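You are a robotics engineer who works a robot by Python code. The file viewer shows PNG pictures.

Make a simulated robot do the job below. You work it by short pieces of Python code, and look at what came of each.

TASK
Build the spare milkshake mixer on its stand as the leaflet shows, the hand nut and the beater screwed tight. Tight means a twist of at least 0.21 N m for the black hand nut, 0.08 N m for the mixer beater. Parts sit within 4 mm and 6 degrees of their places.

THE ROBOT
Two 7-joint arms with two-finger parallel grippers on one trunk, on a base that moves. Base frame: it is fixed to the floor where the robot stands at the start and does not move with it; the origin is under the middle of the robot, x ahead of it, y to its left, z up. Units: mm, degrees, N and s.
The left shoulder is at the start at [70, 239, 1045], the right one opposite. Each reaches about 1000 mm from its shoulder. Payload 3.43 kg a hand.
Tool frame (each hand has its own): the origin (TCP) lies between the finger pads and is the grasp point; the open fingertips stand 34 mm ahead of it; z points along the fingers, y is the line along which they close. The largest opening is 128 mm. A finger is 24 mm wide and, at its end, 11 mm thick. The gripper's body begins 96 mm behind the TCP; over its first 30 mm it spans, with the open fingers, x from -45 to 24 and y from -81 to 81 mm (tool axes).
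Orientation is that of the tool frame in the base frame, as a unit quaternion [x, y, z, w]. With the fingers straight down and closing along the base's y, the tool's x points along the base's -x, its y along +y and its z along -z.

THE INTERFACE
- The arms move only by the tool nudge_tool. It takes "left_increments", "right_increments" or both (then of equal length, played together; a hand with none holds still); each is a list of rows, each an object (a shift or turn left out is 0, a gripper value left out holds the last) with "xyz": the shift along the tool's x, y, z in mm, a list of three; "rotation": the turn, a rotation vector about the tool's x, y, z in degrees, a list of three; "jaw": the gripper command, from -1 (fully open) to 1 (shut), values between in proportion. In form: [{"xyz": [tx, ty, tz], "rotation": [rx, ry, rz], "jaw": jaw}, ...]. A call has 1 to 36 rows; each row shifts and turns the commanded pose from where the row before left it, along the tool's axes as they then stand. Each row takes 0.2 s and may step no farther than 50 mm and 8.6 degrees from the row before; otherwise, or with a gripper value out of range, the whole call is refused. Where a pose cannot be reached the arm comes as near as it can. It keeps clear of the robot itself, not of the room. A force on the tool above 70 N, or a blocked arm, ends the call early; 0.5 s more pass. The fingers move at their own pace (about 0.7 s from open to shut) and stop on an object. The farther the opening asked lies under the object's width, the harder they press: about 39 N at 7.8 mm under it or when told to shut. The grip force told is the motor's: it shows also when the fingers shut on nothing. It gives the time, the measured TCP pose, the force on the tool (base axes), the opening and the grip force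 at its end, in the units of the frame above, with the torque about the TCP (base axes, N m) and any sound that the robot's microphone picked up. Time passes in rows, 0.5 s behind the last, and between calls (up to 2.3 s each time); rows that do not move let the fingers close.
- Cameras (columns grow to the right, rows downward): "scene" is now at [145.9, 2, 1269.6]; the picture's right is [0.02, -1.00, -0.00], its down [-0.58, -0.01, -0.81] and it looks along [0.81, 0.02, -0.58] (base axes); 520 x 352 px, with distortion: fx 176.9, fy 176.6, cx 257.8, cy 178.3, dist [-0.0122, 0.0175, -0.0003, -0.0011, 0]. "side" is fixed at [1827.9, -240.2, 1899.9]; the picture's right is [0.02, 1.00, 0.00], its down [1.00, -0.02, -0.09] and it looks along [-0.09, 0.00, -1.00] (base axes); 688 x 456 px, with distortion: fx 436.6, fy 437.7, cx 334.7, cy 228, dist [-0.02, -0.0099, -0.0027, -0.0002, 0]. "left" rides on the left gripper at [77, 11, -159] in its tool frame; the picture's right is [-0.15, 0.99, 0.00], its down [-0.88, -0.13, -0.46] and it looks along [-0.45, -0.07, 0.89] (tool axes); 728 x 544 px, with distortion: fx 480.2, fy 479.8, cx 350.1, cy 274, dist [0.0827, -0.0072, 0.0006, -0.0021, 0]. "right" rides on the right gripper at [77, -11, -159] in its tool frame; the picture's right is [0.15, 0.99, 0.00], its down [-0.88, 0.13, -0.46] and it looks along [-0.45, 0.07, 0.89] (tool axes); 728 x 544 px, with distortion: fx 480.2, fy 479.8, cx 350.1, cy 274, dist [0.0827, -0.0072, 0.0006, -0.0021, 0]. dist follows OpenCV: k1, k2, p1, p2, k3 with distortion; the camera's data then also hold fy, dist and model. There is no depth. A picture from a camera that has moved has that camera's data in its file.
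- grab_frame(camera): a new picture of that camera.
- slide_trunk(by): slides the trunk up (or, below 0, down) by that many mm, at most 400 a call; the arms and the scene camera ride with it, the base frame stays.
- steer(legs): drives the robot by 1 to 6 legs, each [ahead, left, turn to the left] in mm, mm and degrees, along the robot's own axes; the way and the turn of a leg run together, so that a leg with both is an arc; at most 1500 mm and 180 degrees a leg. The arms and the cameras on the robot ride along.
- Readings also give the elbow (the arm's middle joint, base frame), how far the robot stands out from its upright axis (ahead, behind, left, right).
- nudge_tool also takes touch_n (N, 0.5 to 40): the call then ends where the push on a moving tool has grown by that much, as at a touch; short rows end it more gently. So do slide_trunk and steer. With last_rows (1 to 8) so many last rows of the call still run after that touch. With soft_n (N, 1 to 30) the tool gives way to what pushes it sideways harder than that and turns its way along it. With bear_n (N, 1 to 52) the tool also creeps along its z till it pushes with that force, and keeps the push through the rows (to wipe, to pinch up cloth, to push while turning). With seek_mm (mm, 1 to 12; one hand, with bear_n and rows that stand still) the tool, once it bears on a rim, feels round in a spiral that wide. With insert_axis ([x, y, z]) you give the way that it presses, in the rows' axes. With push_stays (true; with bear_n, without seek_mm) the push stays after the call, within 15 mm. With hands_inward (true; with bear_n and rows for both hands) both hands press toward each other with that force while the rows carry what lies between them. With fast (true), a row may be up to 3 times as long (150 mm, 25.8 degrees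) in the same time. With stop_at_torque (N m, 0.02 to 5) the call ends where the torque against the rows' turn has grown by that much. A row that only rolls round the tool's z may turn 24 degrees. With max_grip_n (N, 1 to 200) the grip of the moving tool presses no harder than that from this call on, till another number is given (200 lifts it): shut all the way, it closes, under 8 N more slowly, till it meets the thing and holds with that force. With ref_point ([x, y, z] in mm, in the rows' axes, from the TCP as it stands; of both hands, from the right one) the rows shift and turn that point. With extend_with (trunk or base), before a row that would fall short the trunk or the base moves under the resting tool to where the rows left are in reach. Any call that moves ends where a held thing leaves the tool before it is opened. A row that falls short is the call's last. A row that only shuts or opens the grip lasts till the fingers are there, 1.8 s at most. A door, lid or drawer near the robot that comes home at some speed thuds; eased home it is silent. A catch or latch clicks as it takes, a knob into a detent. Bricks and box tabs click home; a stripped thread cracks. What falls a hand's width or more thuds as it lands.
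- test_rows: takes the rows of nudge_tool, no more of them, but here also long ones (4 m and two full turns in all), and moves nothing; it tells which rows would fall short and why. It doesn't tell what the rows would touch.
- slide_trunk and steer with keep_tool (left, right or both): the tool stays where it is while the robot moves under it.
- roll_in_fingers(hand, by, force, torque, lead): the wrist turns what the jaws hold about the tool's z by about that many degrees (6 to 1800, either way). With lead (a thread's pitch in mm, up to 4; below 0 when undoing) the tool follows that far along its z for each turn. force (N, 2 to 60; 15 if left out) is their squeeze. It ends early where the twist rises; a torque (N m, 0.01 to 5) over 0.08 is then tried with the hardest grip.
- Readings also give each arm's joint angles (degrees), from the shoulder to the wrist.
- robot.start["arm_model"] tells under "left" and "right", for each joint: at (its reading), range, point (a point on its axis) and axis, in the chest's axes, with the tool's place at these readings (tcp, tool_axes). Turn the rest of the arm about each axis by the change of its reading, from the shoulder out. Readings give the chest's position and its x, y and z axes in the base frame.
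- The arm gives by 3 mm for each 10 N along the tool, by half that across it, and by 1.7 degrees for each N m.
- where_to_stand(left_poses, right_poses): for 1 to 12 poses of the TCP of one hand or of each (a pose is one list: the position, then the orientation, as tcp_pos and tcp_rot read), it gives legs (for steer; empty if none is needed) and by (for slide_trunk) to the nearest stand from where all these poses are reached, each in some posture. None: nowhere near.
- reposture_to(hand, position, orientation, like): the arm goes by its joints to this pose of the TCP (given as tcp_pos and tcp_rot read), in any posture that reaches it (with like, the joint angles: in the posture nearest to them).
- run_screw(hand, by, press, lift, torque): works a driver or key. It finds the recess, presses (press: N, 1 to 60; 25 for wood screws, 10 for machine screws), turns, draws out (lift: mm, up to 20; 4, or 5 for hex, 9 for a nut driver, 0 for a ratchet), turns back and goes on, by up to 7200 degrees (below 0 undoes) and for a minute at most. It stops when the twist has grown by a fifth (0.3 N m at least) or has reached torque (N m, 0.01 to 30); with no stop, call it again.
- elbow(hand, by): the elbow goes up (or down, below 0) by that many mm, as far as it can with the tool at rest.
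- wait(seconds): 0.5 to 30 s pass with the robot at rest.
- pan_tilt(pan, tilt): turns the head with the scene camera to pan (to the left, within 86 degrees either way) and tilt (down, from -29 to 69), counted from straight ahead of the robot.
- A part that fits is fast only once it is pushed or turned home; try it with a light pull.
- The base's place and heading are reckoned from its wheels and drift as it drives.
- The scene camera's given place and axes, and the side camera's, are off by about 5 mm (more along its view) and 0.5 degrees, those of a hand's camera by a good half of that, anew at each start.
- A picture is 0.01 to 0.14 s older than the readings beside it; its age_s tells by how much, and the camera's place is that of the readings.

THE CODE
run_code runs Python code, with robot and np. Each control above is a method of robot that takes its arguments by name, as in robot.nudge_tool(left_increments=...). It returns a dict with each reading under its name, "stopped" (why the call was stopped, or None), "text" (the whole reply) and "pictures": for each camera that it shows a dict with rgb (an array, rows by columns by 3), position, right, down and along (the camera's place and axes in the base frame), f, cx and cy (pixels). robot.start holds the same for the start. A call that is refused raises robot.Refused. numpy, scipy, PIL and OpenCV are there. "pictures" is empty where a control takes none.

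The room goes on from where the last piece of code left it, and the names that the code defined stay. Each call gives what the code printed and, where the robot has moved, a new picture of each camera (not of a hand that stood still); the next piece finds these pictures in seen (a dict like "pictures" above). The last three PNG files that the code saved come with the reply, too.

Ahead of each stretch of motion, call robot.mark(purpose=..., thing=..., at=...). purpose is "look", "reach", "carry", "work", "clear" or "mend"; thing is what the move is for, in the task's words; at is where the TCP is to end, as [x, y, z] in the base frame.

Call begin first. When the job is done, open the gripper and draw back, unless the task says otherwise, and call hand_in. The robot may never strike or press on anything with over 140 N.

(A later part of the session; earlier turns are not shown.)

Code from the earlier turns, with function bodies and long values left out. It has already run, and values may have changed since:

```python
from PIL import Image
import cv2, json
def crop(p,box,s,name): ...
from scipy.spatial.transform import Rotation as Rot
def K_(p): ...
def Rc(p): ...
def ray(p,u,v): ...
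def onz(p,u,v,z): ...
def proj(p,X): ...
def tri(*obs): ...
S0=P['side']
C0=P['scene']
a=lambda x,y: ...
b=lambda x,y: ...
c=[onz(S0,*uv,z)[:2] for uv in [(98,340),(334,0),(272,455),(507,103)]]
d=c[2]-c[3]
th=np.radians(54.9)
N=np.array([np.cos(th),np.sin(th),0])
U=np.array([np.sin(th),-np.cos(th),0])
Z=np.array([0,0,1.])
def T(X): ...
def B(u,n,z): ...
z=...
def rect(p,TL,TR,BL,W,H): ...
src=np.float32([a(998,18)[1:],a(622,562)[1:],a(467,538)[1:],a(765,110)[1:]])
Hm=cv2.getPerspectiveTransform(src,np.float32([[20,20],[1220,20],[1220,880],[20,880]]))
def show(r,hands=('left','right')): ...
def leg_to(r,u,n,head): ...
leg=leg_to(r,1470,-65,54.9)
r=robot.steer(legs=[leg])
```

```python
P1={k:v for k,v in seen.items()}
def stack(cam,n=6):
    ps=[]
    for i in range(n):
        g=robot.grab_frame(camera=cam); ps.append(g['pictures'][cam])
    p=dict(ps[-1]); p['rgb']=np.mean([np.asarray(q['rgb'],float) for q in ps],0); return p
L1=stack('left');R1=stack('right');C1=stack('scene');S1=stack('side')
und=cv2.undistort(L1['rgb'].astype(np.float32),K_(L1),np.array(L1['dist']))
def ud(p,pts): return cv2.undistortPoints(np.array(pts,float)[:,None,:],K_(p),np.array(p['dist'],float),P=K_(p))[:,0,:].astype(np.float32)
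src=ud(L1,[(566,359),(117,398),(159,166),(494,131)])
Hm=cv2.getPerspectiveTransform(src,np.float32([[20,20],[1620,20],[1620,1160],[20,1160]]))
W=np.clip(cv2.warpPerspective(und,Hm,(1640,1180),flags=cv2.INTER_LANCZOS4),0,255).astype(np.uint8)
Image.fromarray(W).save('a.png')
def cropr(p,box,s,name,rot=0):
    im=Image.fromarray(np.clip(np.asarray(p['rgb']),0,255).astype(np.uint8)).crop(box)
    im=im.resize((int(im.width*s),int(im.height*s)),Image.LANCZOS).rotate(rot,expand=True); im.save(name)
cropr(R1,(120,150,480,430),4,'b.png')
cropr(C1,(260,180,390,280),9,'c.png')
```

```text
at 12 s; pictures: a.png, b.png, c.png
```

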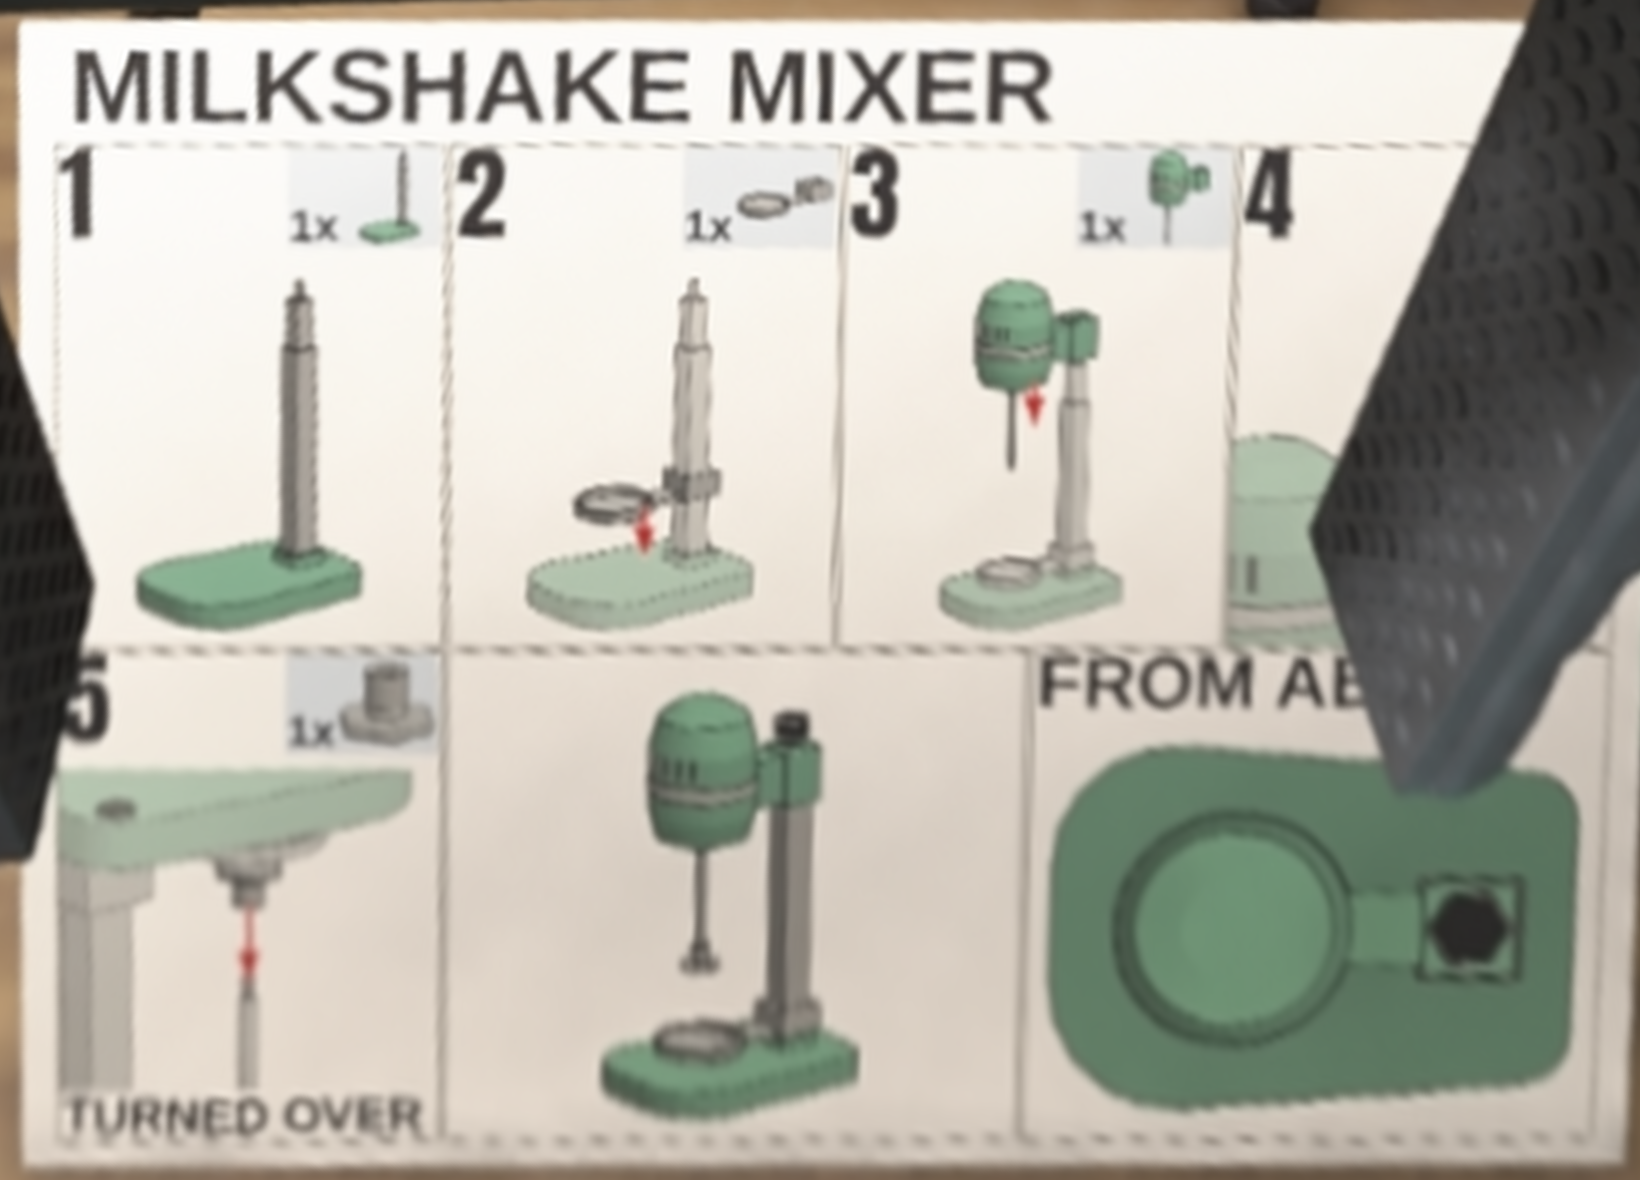

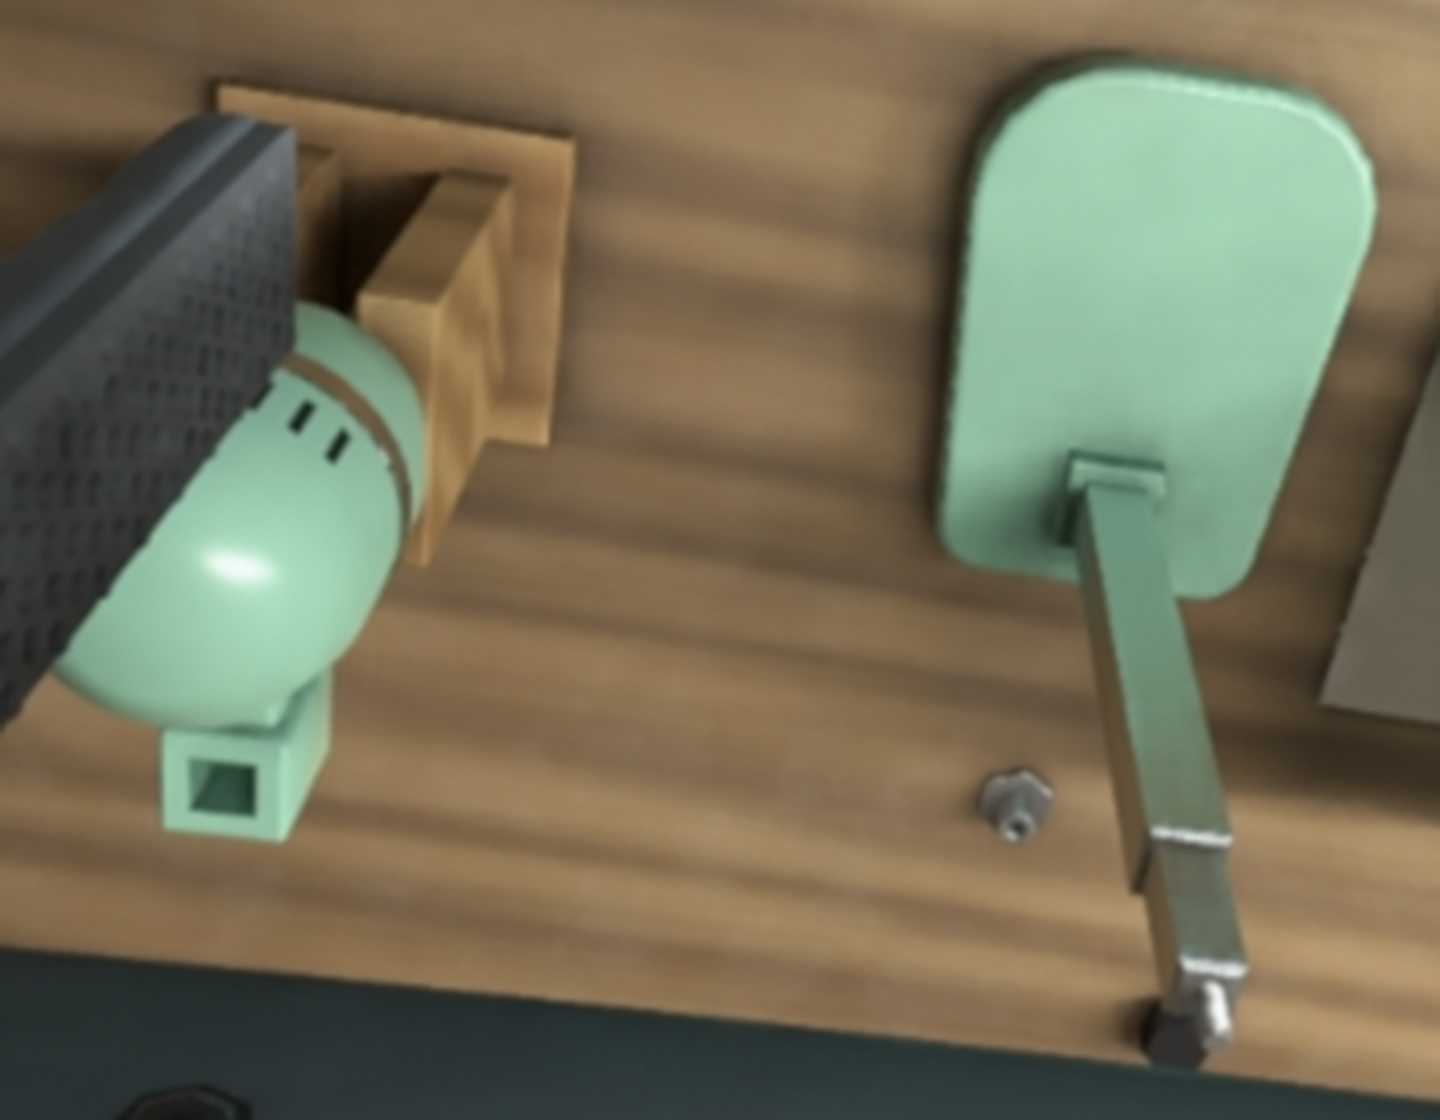

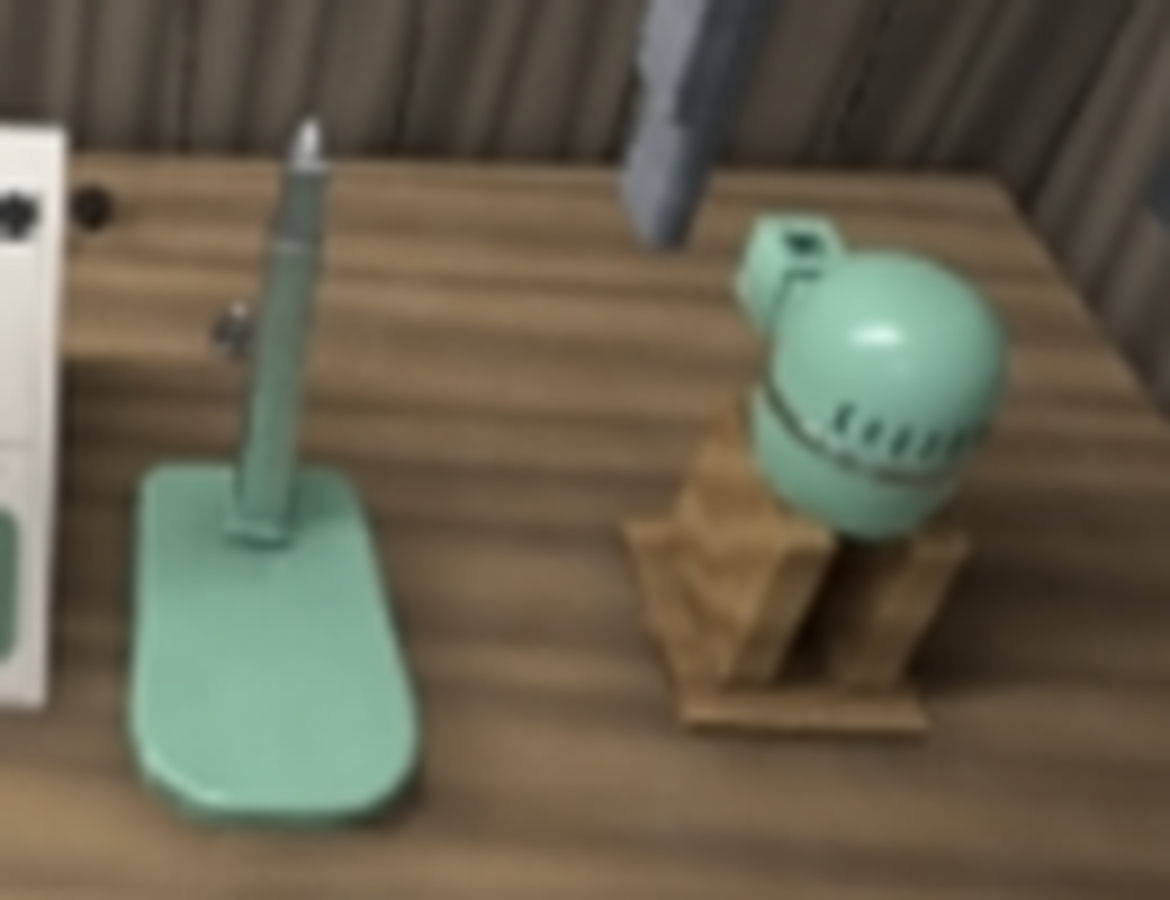

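```python
def px(p,box,s):
    return lambda x,y:(p,box[0]+(x+.5)/s-.5,box[1]+(y+.5)/s-.5)
rb=px(R1,(120,150),4); cb=px(C1,(260,180),9)
def tT(*o):
    X,e=tri(*o); return T(X),e
print('stud top',tT(rb(1218,1035),cb(310,122)),tT(rb(1218,1035),a(438,662)))
print('nut',tT(rb(1175,1042),cb(92,205)),tT(rb(1175,1042),a(845,822)))
print('beater top',tT(rb(1017,827),cb(238,312)),tT(rb(1017,827),a(663,849)))
print('socket',tT(rb(224,787),cb(803,242)),tT(rb(224,787),a(290,1092)))
print('cradle FL',tT(rb(573,143),cb(683,718)),tT(rb(573,143),a(226,895)))
print('cradle BL',tT(rb(548,443),cb(625,525)),tT(rb(548,443),a(356,980)))
print('board top FL',tT(rb(436,305),cb(790,540)),tT(rb(436,305),a(175,925)))
print('shoulder FL',tT(rb(1230,838),cb(305,248)))
print('leaf BR',tT((R1,487,218),(L1,159,166)),tT((R1,487,218),a(467,538)))
print('leaf TL',tT((L1,566,359),a(998,18)), 'BL',tT((L1,494,131),a(765,110)))
cropr(S1,(385,110,445,185),14,'a.png')
cropr(S1,(220,150,410,260),8,'b.png')
cropr(S1,(160,245,265,335),11,'c.png')
```

```text
stud top (array([1600.5,  631.7, 1063.7]), array([6.2, 6.2])) (array([1577.2,  668.5, 1029.1]), array([7.8, 7.8]))
nut (array([1519.8,  887.8,  773.7]), array([9.1, 9.1])) (array([1489.2,  934.3,  732.5]), array([12.6, 12.6]))
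beater top (array([1608.2,  785.4,  779.2]), array([7.8, 7.8])) (array([1583.1,  829. ,  729. ]), array([12.1, 12.1]))
socket (array([1869.9,  687. ,  944.3]), array([8.2, 8.2])) (array([1858.9,  717.2,  915.1]), array([16.4, 16.4]))
cradle FL (array([1813.2,  543.4,  743.5]), array([7.3, 7.3])) (array([1802. ,  561.5,  704. ]), array([12., 12.]))
cradle BL (array([1813.3,  655.8,  752.5]), array([9.9, 9.9])) (array([1800.1,  684.8,  711.2]), array([13.4, 13.4]))
board top FL (array([1831.2,  554.3,  879.4]), array([8.2, 8.2])) (array([1821.3,  576.9,  841.7]), array([12.5, 12.5]))
shoulder FL (array([1598.3,  604.5, 1017.5]), array([10., 10.]))
leaf BR (array([1476.9,  547.7,  738.7]), array([0.1, 0.1])) (array([1455.5,  559.6,  696.4]), array([6.4, 6.4]))
leaf TL (array([1049.9,  719.8,  998.2]), array([9., 9.])) BL (array([1046. ,  565.9,  737.9]), array([8.7, 8.7]))
at 12 s; pictures: a.png, b.png, c.png
```

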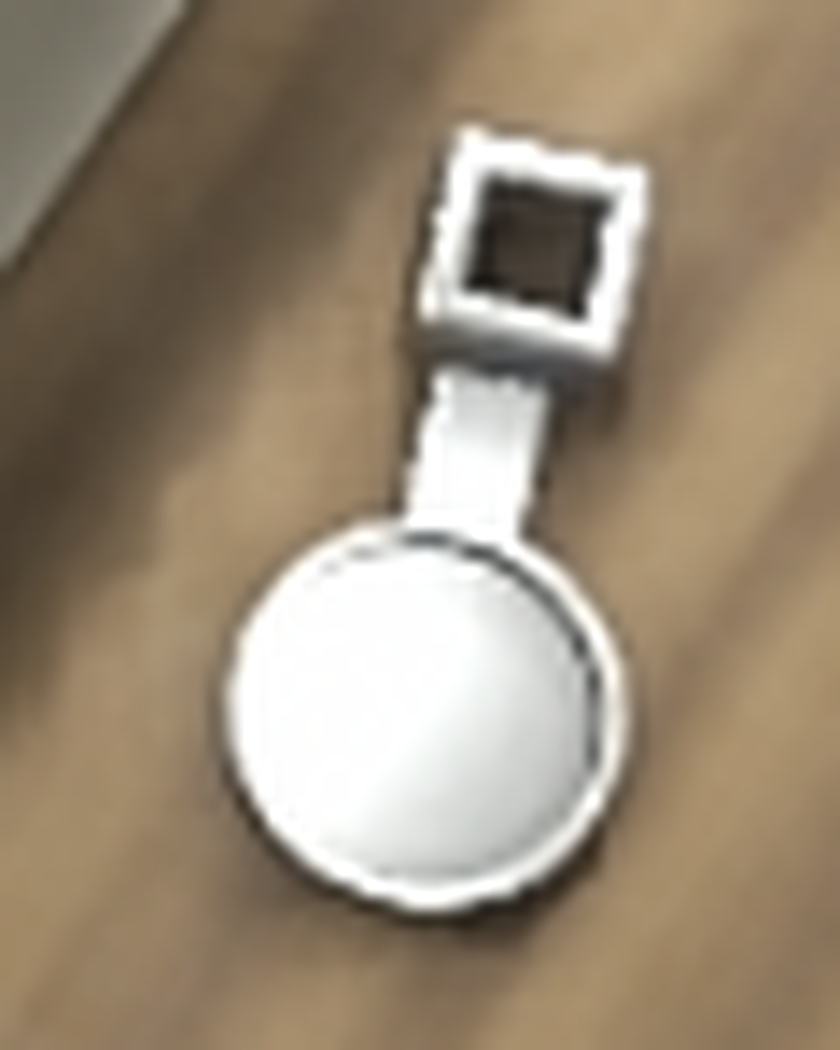

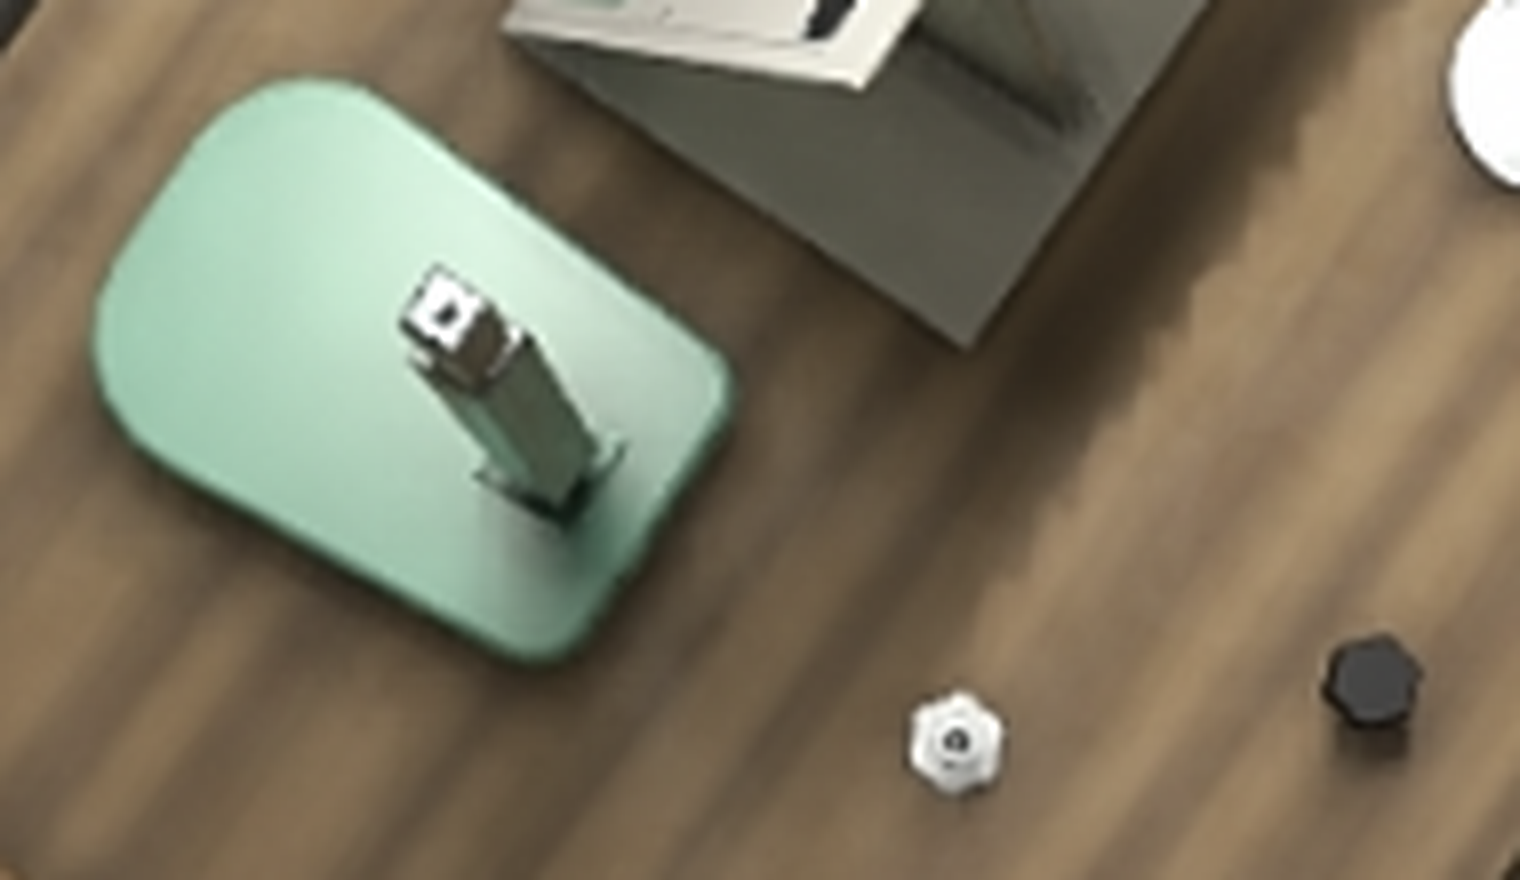

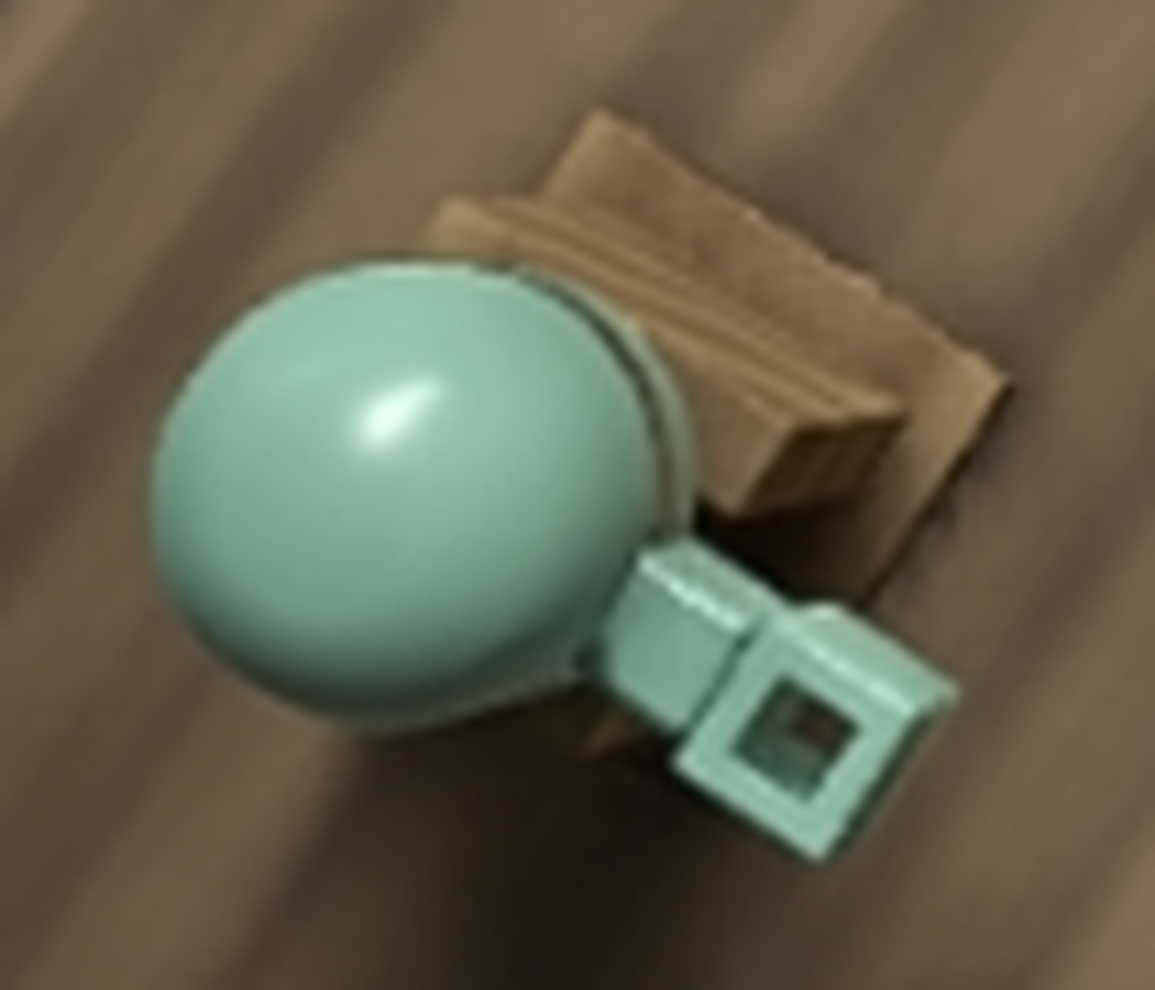

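```python
from scipy.optimize import least_squares
AM=robot.start['arm_model']
def fk(h,q,ch=None):
    m=AM[h];R=np.eye(3);t=np.zeros(3);pts=[]
    for i in range(7):
        p=np.array(m['point'][i]);ax=np.array(m['axis'][i]);ax=ax/np.linalg.norm(ax)
        pts.append(R@p+t)
        Ri=Rot.from_rotvec(ax*np.radians(q[i]-m['at'][i])).as_matrix()
        t=R@(p-Ri@p)+t;R=R@Ri
    tp=R@np.array(m['tcp'])+t;tR=R@np.array(m['tool_axes']).T
    pts=np.array(pts)
    if ch is not None:
        c,A=ch; tp=A@tp+c;tR=A@tR;pts=pts@A.T+c
    return tp,tR,pts
def chest(r): return np.array(r['chest position']),np.array(r['chest axes']).T
for h in ('left','right'):
    tp,tR,pts=fk(h,r[h+'_joint angles'],chest(r));print(tp,r[h+'_tcp_pos'],pts[3],r[h+'_elbow'])
    tp,tR,pts=fk(h,[0,0,0,0,0,0,0]);print('zero',tp,np.round(tR,2).tolist())
    tp,tR,pts=fk(h,[0,0,0,90,0,0,0]);print('elb90',tp,np.round(tR,2).tolist())
A_T=np.array([U,N,Z]).T   # table axes -> base axes
def chT(u,n,z): return B(u,n,z),np.array([N,-U,Z]).T
def toolR(az,tilt,cam='up'):
    # az: heading in which the fingers point, 0=+n, + to the left; tilt from vertical
    p=np.cos(np.radians(az))*N-np.sin(np.radians(az))*U
    al=np.radians(tilt);z=p*np.sin(al)-Z*np.cos(al);x=p*np.cos(al)+Z*np.sin(al)
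    if cam!='up':x=-x
    return np.array([x,np.cross(z,x),z]).T
def ik(h,pos,R,ch,q0,elb=None,w=0.02):
    lo,hi=np.array(AM[h]['range']).T
    def f(q):
        tp,tR,pts=fk(h,q,ch)
        e=[tp-pos,300*Rot.from_matrix(R.T@tR).as_rotvec(),w*(q-q0)]
        if elb is not None:e.append([0.05*(pts[3][2]-elb)])
        return np.concatenate(e)
    s=least_squares(f,np.clip(q0,lo+1e-3,hi-1e-3),bounds=(lo,hi),max_nfev=60)
    return s.x,np.linalg.norm(s.fun[:6]),fk(h,s.x,ch)[2]
def sols(h,pos,R,ch,n=14,seed=0):
    rng=np.random.default_rng(seed);lo,hi=np.array(AM[h]['range']).T;out=[]
    for i in range(n):
        q,e,pts=ik(h,pos,R,ch,rng.uniform(lo,hi),w=0.002)
        if e<1:out.append((q,T(pts[3])))
    return sorted(out,key=lambda x:x[1][2])
ch=chT(1490,230,1290)
for nm,h,pos,R in [('rest pick up','left',B(1235,845,770),toolR(112,45)),('rest pick dn','left',B(1235,845,770),toolR(112,45,'dn')),
                   ('rest top up','left',B(1590,645,1090),toolR(0,45)),('rest top dn','left',B(1590,645,1090),toolR(0,45,'dn'))]:
    print(nm)
    for q,e in sols(h,pos,R,ch):print('   ',np.round(q),e)
```

```text
[1289.9 -302.4 1196.8] [1291.5, -299.1, 1196.3] [ 986.3 -280.9 1286. ] [984.3, -277.8, 1286.7]
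zero [   69.9   239.4 -1000.4] [[-1.0, 0.0, 0.0], [0.0, 1.0, -0.0], [-0.0, -0.0, -1.0]]
elb90 [ 673.   239.4 -458. ] [[0.0, 0.0, 1.0], [-0.0, 1.0, -0.0], [-1.0, -0.0, 0.0]]
[1628.8 -651.1 1257.4] [1629.7, -648.2, 1257.1] [1828.2 -877.3 1338.7] [1827.0, -877.7, 1341.0]
zero [   69.8  -239.4 -1000.4] [[-1.0, 0.0, 0.0], [0.0, 1.0, -0.0], [-0.0, -0.0, -1.0]]
elb90 [ 673.  -239.4 -458. ] [[0.0, 0.0, 1.0], [0.0, 1.0, -0.0], [-1.0, 0.0, 0.0]]
rest pick up
    [ 37. -11.  -3.  51. 133. 110. 114.] [1333.2  576.4  975.9]
    [ 40. -23.  29.  51. -78. -97. -74.] [1403.5  576.2 1003.1]
    [  52.   10.  -71.   51. -148.  115.  149.] [1207.5  641.9 1039.6]
    [  52.   10.  -71.   51. -148.  115.  149.] [1207.5  641.9 1039.6]
    [  52.   10.  -71.   51.   32. -115.  -31.] [1207.5  641.9 1039.6]
    [  52.   10.  -71.   51.   32. -115.  -31.] [1207.5  641.9 1039.6]
    [  57.   11.  -83.   51.   45. -111.  -26.] [1201.1  656.6 1062.6]
rest pick dn
    [ 37. -10.  -6.  51. 136. 112. -65.] [1325.4  577.7  975. ]
    [  38.   -5.  -16.   51.  -32. -115.  120.] [1300.1  583.7  975.5]
    [ 40. -22.  27.  51. 103.  97. -73.] [1400.6  575.6 1001.1]
    [ 40. -23.  29.  51. 102.  97. -74.] [1403.5  576.1 1003. ]
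rest top up
    [  93.   -9.  -98.  131. -123.  115.  136.] [1352.9  712.5 1313. ]
    [  93.   -9.  -98.  131. -123.  115.  136.] [1352.9  712.5 1313. ]
    [ 124.  -18. -115.  131. -112.   81.  153.] [1414.   633.4 1500.2]
rest top dn
    [  93.   -9.  -98.  131. -123.  115.  -44.] [1352.8  712.6 1313. ]
    [ 103.  -11. -104.  131. -118.  105.  -38.] [1366.   700.1 1379.1]
    [ 104.  -11. -104.  131.   62. -104.  143.] [1366.8  699.2 1382.3]
    [ 104.  -12. -105.  131. -118.  104.  -37.] [1367.5  698.3 1385. ]
at 12 s; pictures: none, as the robot has not moved
```

```python
for z in (150,250):
    print(z,[T(onz(S1,*uv,z))[:2] for uv in [(239,112),(203,163),(160,177),(226,66),(172,69),(137,118)]])
def segd(p,q,a_,b_):
    s=np.linspace(0,1,25)[:,None];A=p+s*(q-p);t=np.clip(((A-a_)@(b_-a_))/((b_-a_)@(b_-a_)),0,1)[:,None]
    return np.linalg.norm(A-(a_+t*(b_-a_)),axis=1).min()
LT0,LT1=B(1055,712,1000),B(1480,705,1000)
q0=np.array(r['left_joint angles'],float)
for base in [(1490,250,1290),(1490,250,1400),(1490,300,1290),(1490,300,1400),(1550,280,1350)]:
    ch=chT(*base);print(base)
    for ez in (1000,1100,1200,1300):
        q,e,pts=ik('left',B(1225,840,770),toolR(112,45),ch,np.array([57,20,-70,60,45,-90,-26.]),elb=ez,w=0.002)
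        print('  ',np.round(q),round(e,1),T(pts[3]),'clear',round(segd(pts[3],pts[5],LT0,LT1)),round(segd(pts[1],pts[3],LT0,LT1)))
cropr(S1,(0,0,260,220),4,'a.png')
```

```text
150 [array([1323.5,  172.7]), array([1580.4,  172.2]), array([1725.5,   59.1]), array([1192. ,   14.5]), array([1327.6, -166.8]), array([1578.5, -165.4])]
250 [array([1341.2,  211.7]), array([1583.5,  211.2]), array([1720.3,  104.6]), array([1217.2,   62.5]), array([1345.1, -108.5]), array([1581.7, -107.1])]
(1490, 250, 1290)
   [  54.   15.  -80.   60.   43. -115.  -23.] 0.2 [1170.1  662.7 1050.2] clear 26 69
   [  64.   15. -101.   60.   63. -106.  -16.] 0.0 [1170.8  692.5 1100. ] clear 69 102
   [  81.    3. -147.   60.  103.  -80.  -13.] 0.0 [1242.5  735.  1196.6] clear 129 198
   [  81.    3. -147.   60.  103.  -80.  -13.] 0.4 [1242.2  735.1 1197. ] clear 130 199
(1490, 250, 1400)
   [ 39.  -8. -10.  28. -36. -96. -50.] 0.7 [1314.9  608.6 1092.7] clear 36 136
   [ 42.  -2. -38.  27.  -7. -99. -43.] 0.0 [1289.   620.8 1100.4] clear 43 133
   [  62.   -3. -147.   28.  102.  -80.  -26.] 0.2 [1292.7  679.9 1176.3] clear 100 179
   [  62.   -3. -147.   28.  102.  -80.  -25.] 0.8 [1291.2  681.2 1178.2] clear 101 180
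(1490, 300, 1290)
   [  56.   20.  -90.   73.   54. -115.  -11.] 0.2 [1131.8  709.8 1062.2] clear 52 62
   [  63.   20. -103.   73.   65. -108.   -6.] 0.0 [1136.4  733.6 1100. ] clear 88 103
   [  81.    9. -141.   73.   95.  -83.   -2.] 0.0 [1203.9  783.2 1199.9] clear 151 211
   [  83.    6. -147.   73.  101.  -78.   -3.] 0.3 [1223.7  787.8 1214.4] clear 156 225
(1490, 300, 1400)
   [  27.   -6.  -12.   50.  -36. -105.  -56.] 0.1 [1303.7  588.5 1037. ] clear 1 125
   [  44.   11.  -77.   50.   34. -106.  -24.] 0.0 [1198.4  668.4 1100. ] clear 59 108
   [  65.    5. -137.   50.   89.  -81.  -10.] 0.0 [1236.6  745.4 1199.9] clear 135 203
   [  68.    2. -147.   51.   99.  -76.  -11.] 0.3 [1256.2  752.9 1214.3] clear 142 219
(1550, 280, 1350)
   [  37.   15.  -50.   60.   10. -115.  -40.] 0.3 [1225.9  615.3 1026.8] clear 4 98
   [  52.   20.  -88.   60.   47. -106.  -21.] 0.0 [1191.5  673.9 1100. ] clear 61 106
   [  72.   12. -137.   60.   88.  -81.  -11.] 0.0 [1240.5  742.  1199.9] clear 133 203
   [  75.    9. -147.   60.   97.  -76.  -11.] 0.3 [1262.1  750.8 1215.6] clear 141 220
at 12 s; pictures: a.png
```

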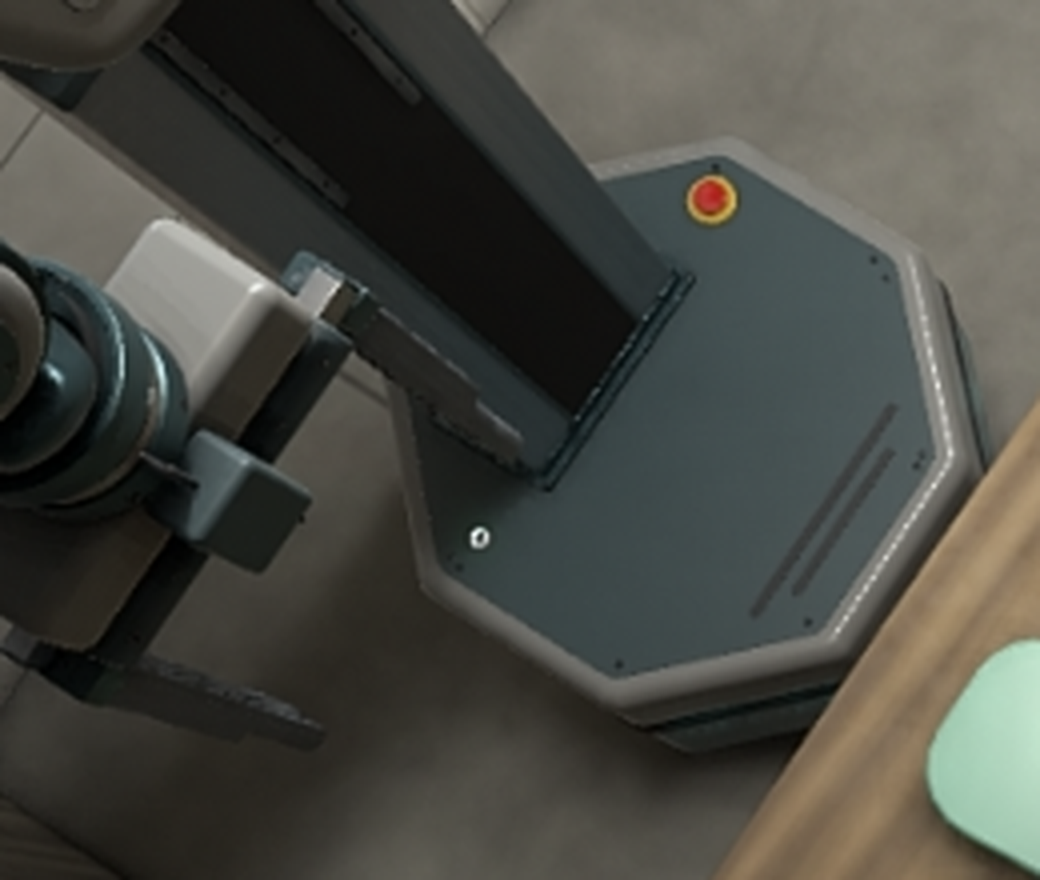

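```python
from scipy.spatial.transform import Slerp, RotationSpline
from scipy.interpolate import CubicSpline, PchipInterpolator
def pose(r,h): return np.array(r[h+'_tcp_pos'],float),Rot.from_quat(r[h+'_tcp_rot']).as_matrix()
def dense(p0,R0,wps,blend=25,n=400):
    Ps=[p0]+[np.array(w[0],float) for w in wps];Rs=[R0]+[w[1] for w in wps]
    seg=[max(np.linalg.norm(Ps[i+1]-Ps[i]),np.degrees(Rot.from_matrix(Rs[i].T@Rs[i+1]).magnitude())*5.5,1e-3) for i in range(len(wps))]
    s=np.concatenate([[0],np.cumsum(seg)]);ss=np.linspace(0,s[-1],n)
    Pd=np.array([np.interp(ss,s,np.array(Ps)[:,k]) for k in range(3)]).T
    Q=Slerp(s,Rot.from_matrix(np.array(Rs)))(np.clip(ss,0,s[-1])).as_quat()
    for i in range(1,n):
        if Q[i]@Q[i-1]<0:Q[i]=-Q[i]
    w=int(blend/(s[-1]/(n-1))) if len(wps)>1 else 0
    if w>0:
        P2=Pd.copy();Q2=Q.copy()
        for i in range(n):
            k=min(w,i,n-1-i);P2[i]=Pd[i-k:i+k+1].mean(0);Q2[i]=Q[i-k:i+k+1].mean(0)
        Pd,Q=P2,Q2
    return Pd,Rot.from_quat(Q)
def plan(p0,R0,wps,vmax=44,wmax=8.0,blend=40,n=None,ease=True):
    Pd,Rd=dense(p0,R0,wps,blend)
    d=np.maximum(np.linalg.norm(np.diff(Pd,axis=0),axis=1)/vmax,np.degrees((Rd[:-1].inv()*Rd[1:]).magnitude())/wmax)+1e-9
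    c=np.concatenate([[0],np.cumsum(d)])
    def prof(m):
        v=np.ones(m)
        if ease and m>=3: v[0]=v[-1]=0.5
        if ease and m>=8: v[0]=v[-1]=0.35;v[1]=v[-2]=0.75
        return v
    m=1
    while prof(m).sum()<c[-1]:m+=1
    if n is not None:m=max(m,n)
    v=prof(m);t=np.cumsum(v)/v.sum()*c[-1];t=np.clip(t,0,c[-1])
    return [(np.array([np.interp(x,c,Pd[:,k]) for k in range(3)]),R_) for x,R_ in zip(t,Slerp(c,Rd)(t).as_matrix())]
def torows(p0,R0,ps,jaw=None,jaw_from=0):
    rows=[];p,R=p0,R0
    for i,(p1,R1_) in enumerate(ps):
        row={'xyz':[round(float(x),3) for x in R.T@(p1-p)],'rotation':[round(float(x),3) for x in np.degrees(Rot.from_matrix(R.T@R1_).as_rotvec())]}
        if jaw is not None and i>=jaw_from:row['jaw']=float(jaw)
        rows.append(row);p,R=p1,R1_
    return rows
def jawv(mm): return 1-2*mm/128.
def mkrows(h,wps,jaw=None,jaw_from=0,**k):
    p0,R0=pose(r,h);return torows(p0,R0,plan(p0,R0,wps,**k),jaw,jaw_from)
def go(h,wps,jaw=None,jaw_from=0,opts={},**k):
    global r
    rows=mkrows(h,wps,jaw,jaw_from,**k)
    assert len(rows)<=36,len(rows)
    r=robot.nudge_tool(**{h+'_increments':rows},**opts);show(r,(h,))
    p,R=pose(r,h);print('   rows',len(rows),'err',T(p-wps[-1][0]),np.degrees(Rot.from_matrix(wps[-1][1].T@R).as_rotvec()))
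    return r
def test(h,wps,**k):
    rows=mkrows(h,wps,**k);t=robot.test_rows(**{h+'_increments':rows});print(len(rows),t['text'])
robot.mark(purpose='reach',thing='cup rest',at=list(B(1240,860,1195)))
leg=leg_to(r,1495,295,54.9);print(leg)
r=robot.steer(legs=[leg]); show(r)
```

```text
[358.6849728412993, -22.57970900350144, -1.0]
stopped: None t 15.1
left T [1256.3  865.6 1194.3] pos [1525.6, -14.2, 1194.3] rot [-0.458, 0.889, 0.0, -0.001] F [0.2, 0.6, 0.4] M [-0.03, 0.06, -0.02] gap 128.1 grip 0.1
   q [86.3, 42.8, -61.5, 108.2, 95.6, -115.5, 66.0] elbowT [ 993.9  704.9 1290.3]
right T [1733.   767.8 1256.5] pos [1859.4, -368.3, 1256.5] rot [-0.458, 0.889, -0.001, -0.002] F [-0.1, -0.2, 0.5] M [-0.06, 0.02, -0.02] gap 127.8 grip 0.0
   q [95.8, 45.2, -61.4, 121.2, -68.1, 115.1, -98.1] elbowT [2026.6  686.5 1340.1]
base [1403.8, -617.7, 54.7] [1503.7  301.8] chest [1403.6, -611.5, 1292.8] out [619.0, 299.0, 593.0, 605.0]
at 15 s; pictures: scene, right, left, side
```

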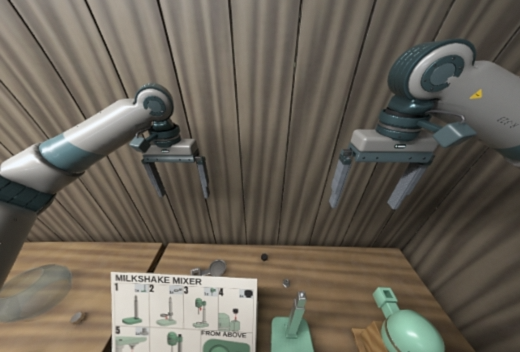

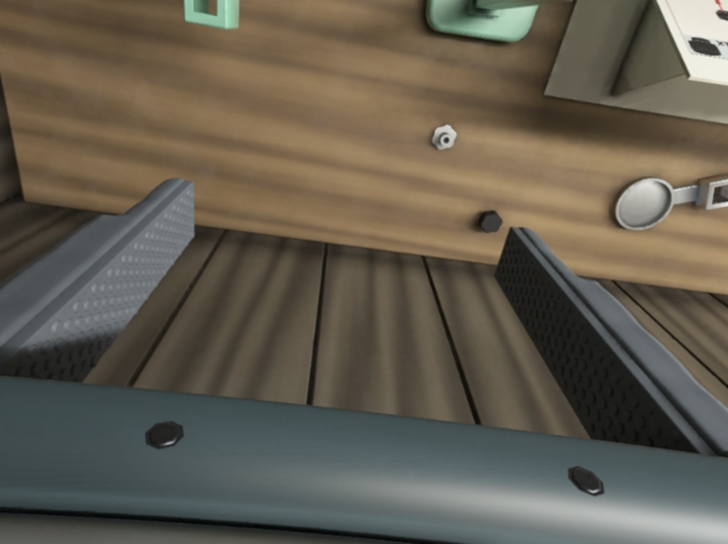

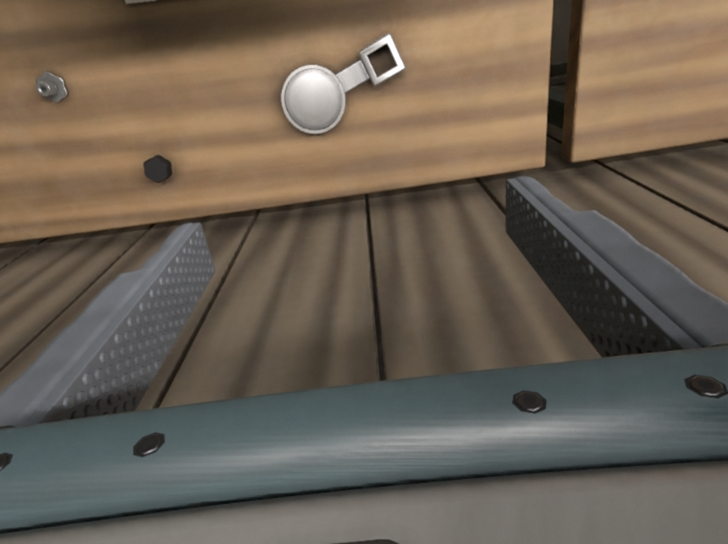

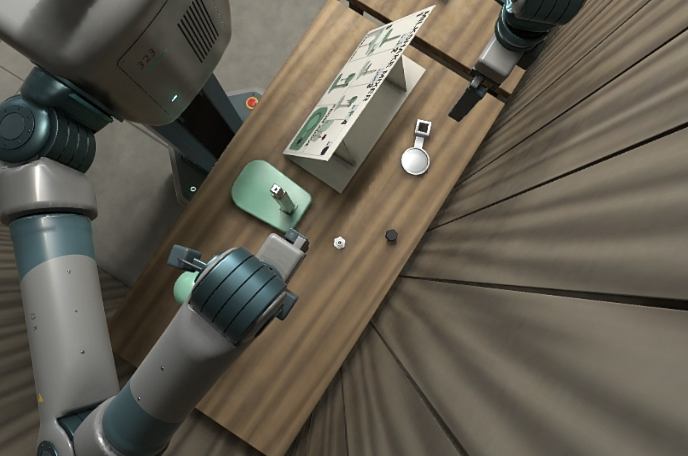

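```python
L2=stack('left');R2=stack('right');rA=r
def multi(items,name):
    ims=[]
    for p,box,s in items:
        im=Image.fromarray(np.clip(np.asarray(p['rgb']),0,255).astype(np.uint8)).crop(box)
        ims.append(im.resize((int(im.width*s),int(im.height*s)),Image.BICUBIC))
    W=sum(i.width for i in ims);H=max(i.height for i in ims);o=Image.new('RGB',(W,H));x=0
    for i in ims:o.paste(i,(x,0));x+=i.width
    o.save(name)
cropr(L2,(270,25,420,145),9,'a.png')
cropr(R2,(605,160,728,240),10,'b.png')
multi([(L2,(32,67,72,107),10),(R2,(424,117,464,157),10),(L2,(138,149,178,189),10),(R2,(470,202,510,242),10)],'c.png')
```

```text
at 15 s; pictures: a.png, b.png, c.png
```

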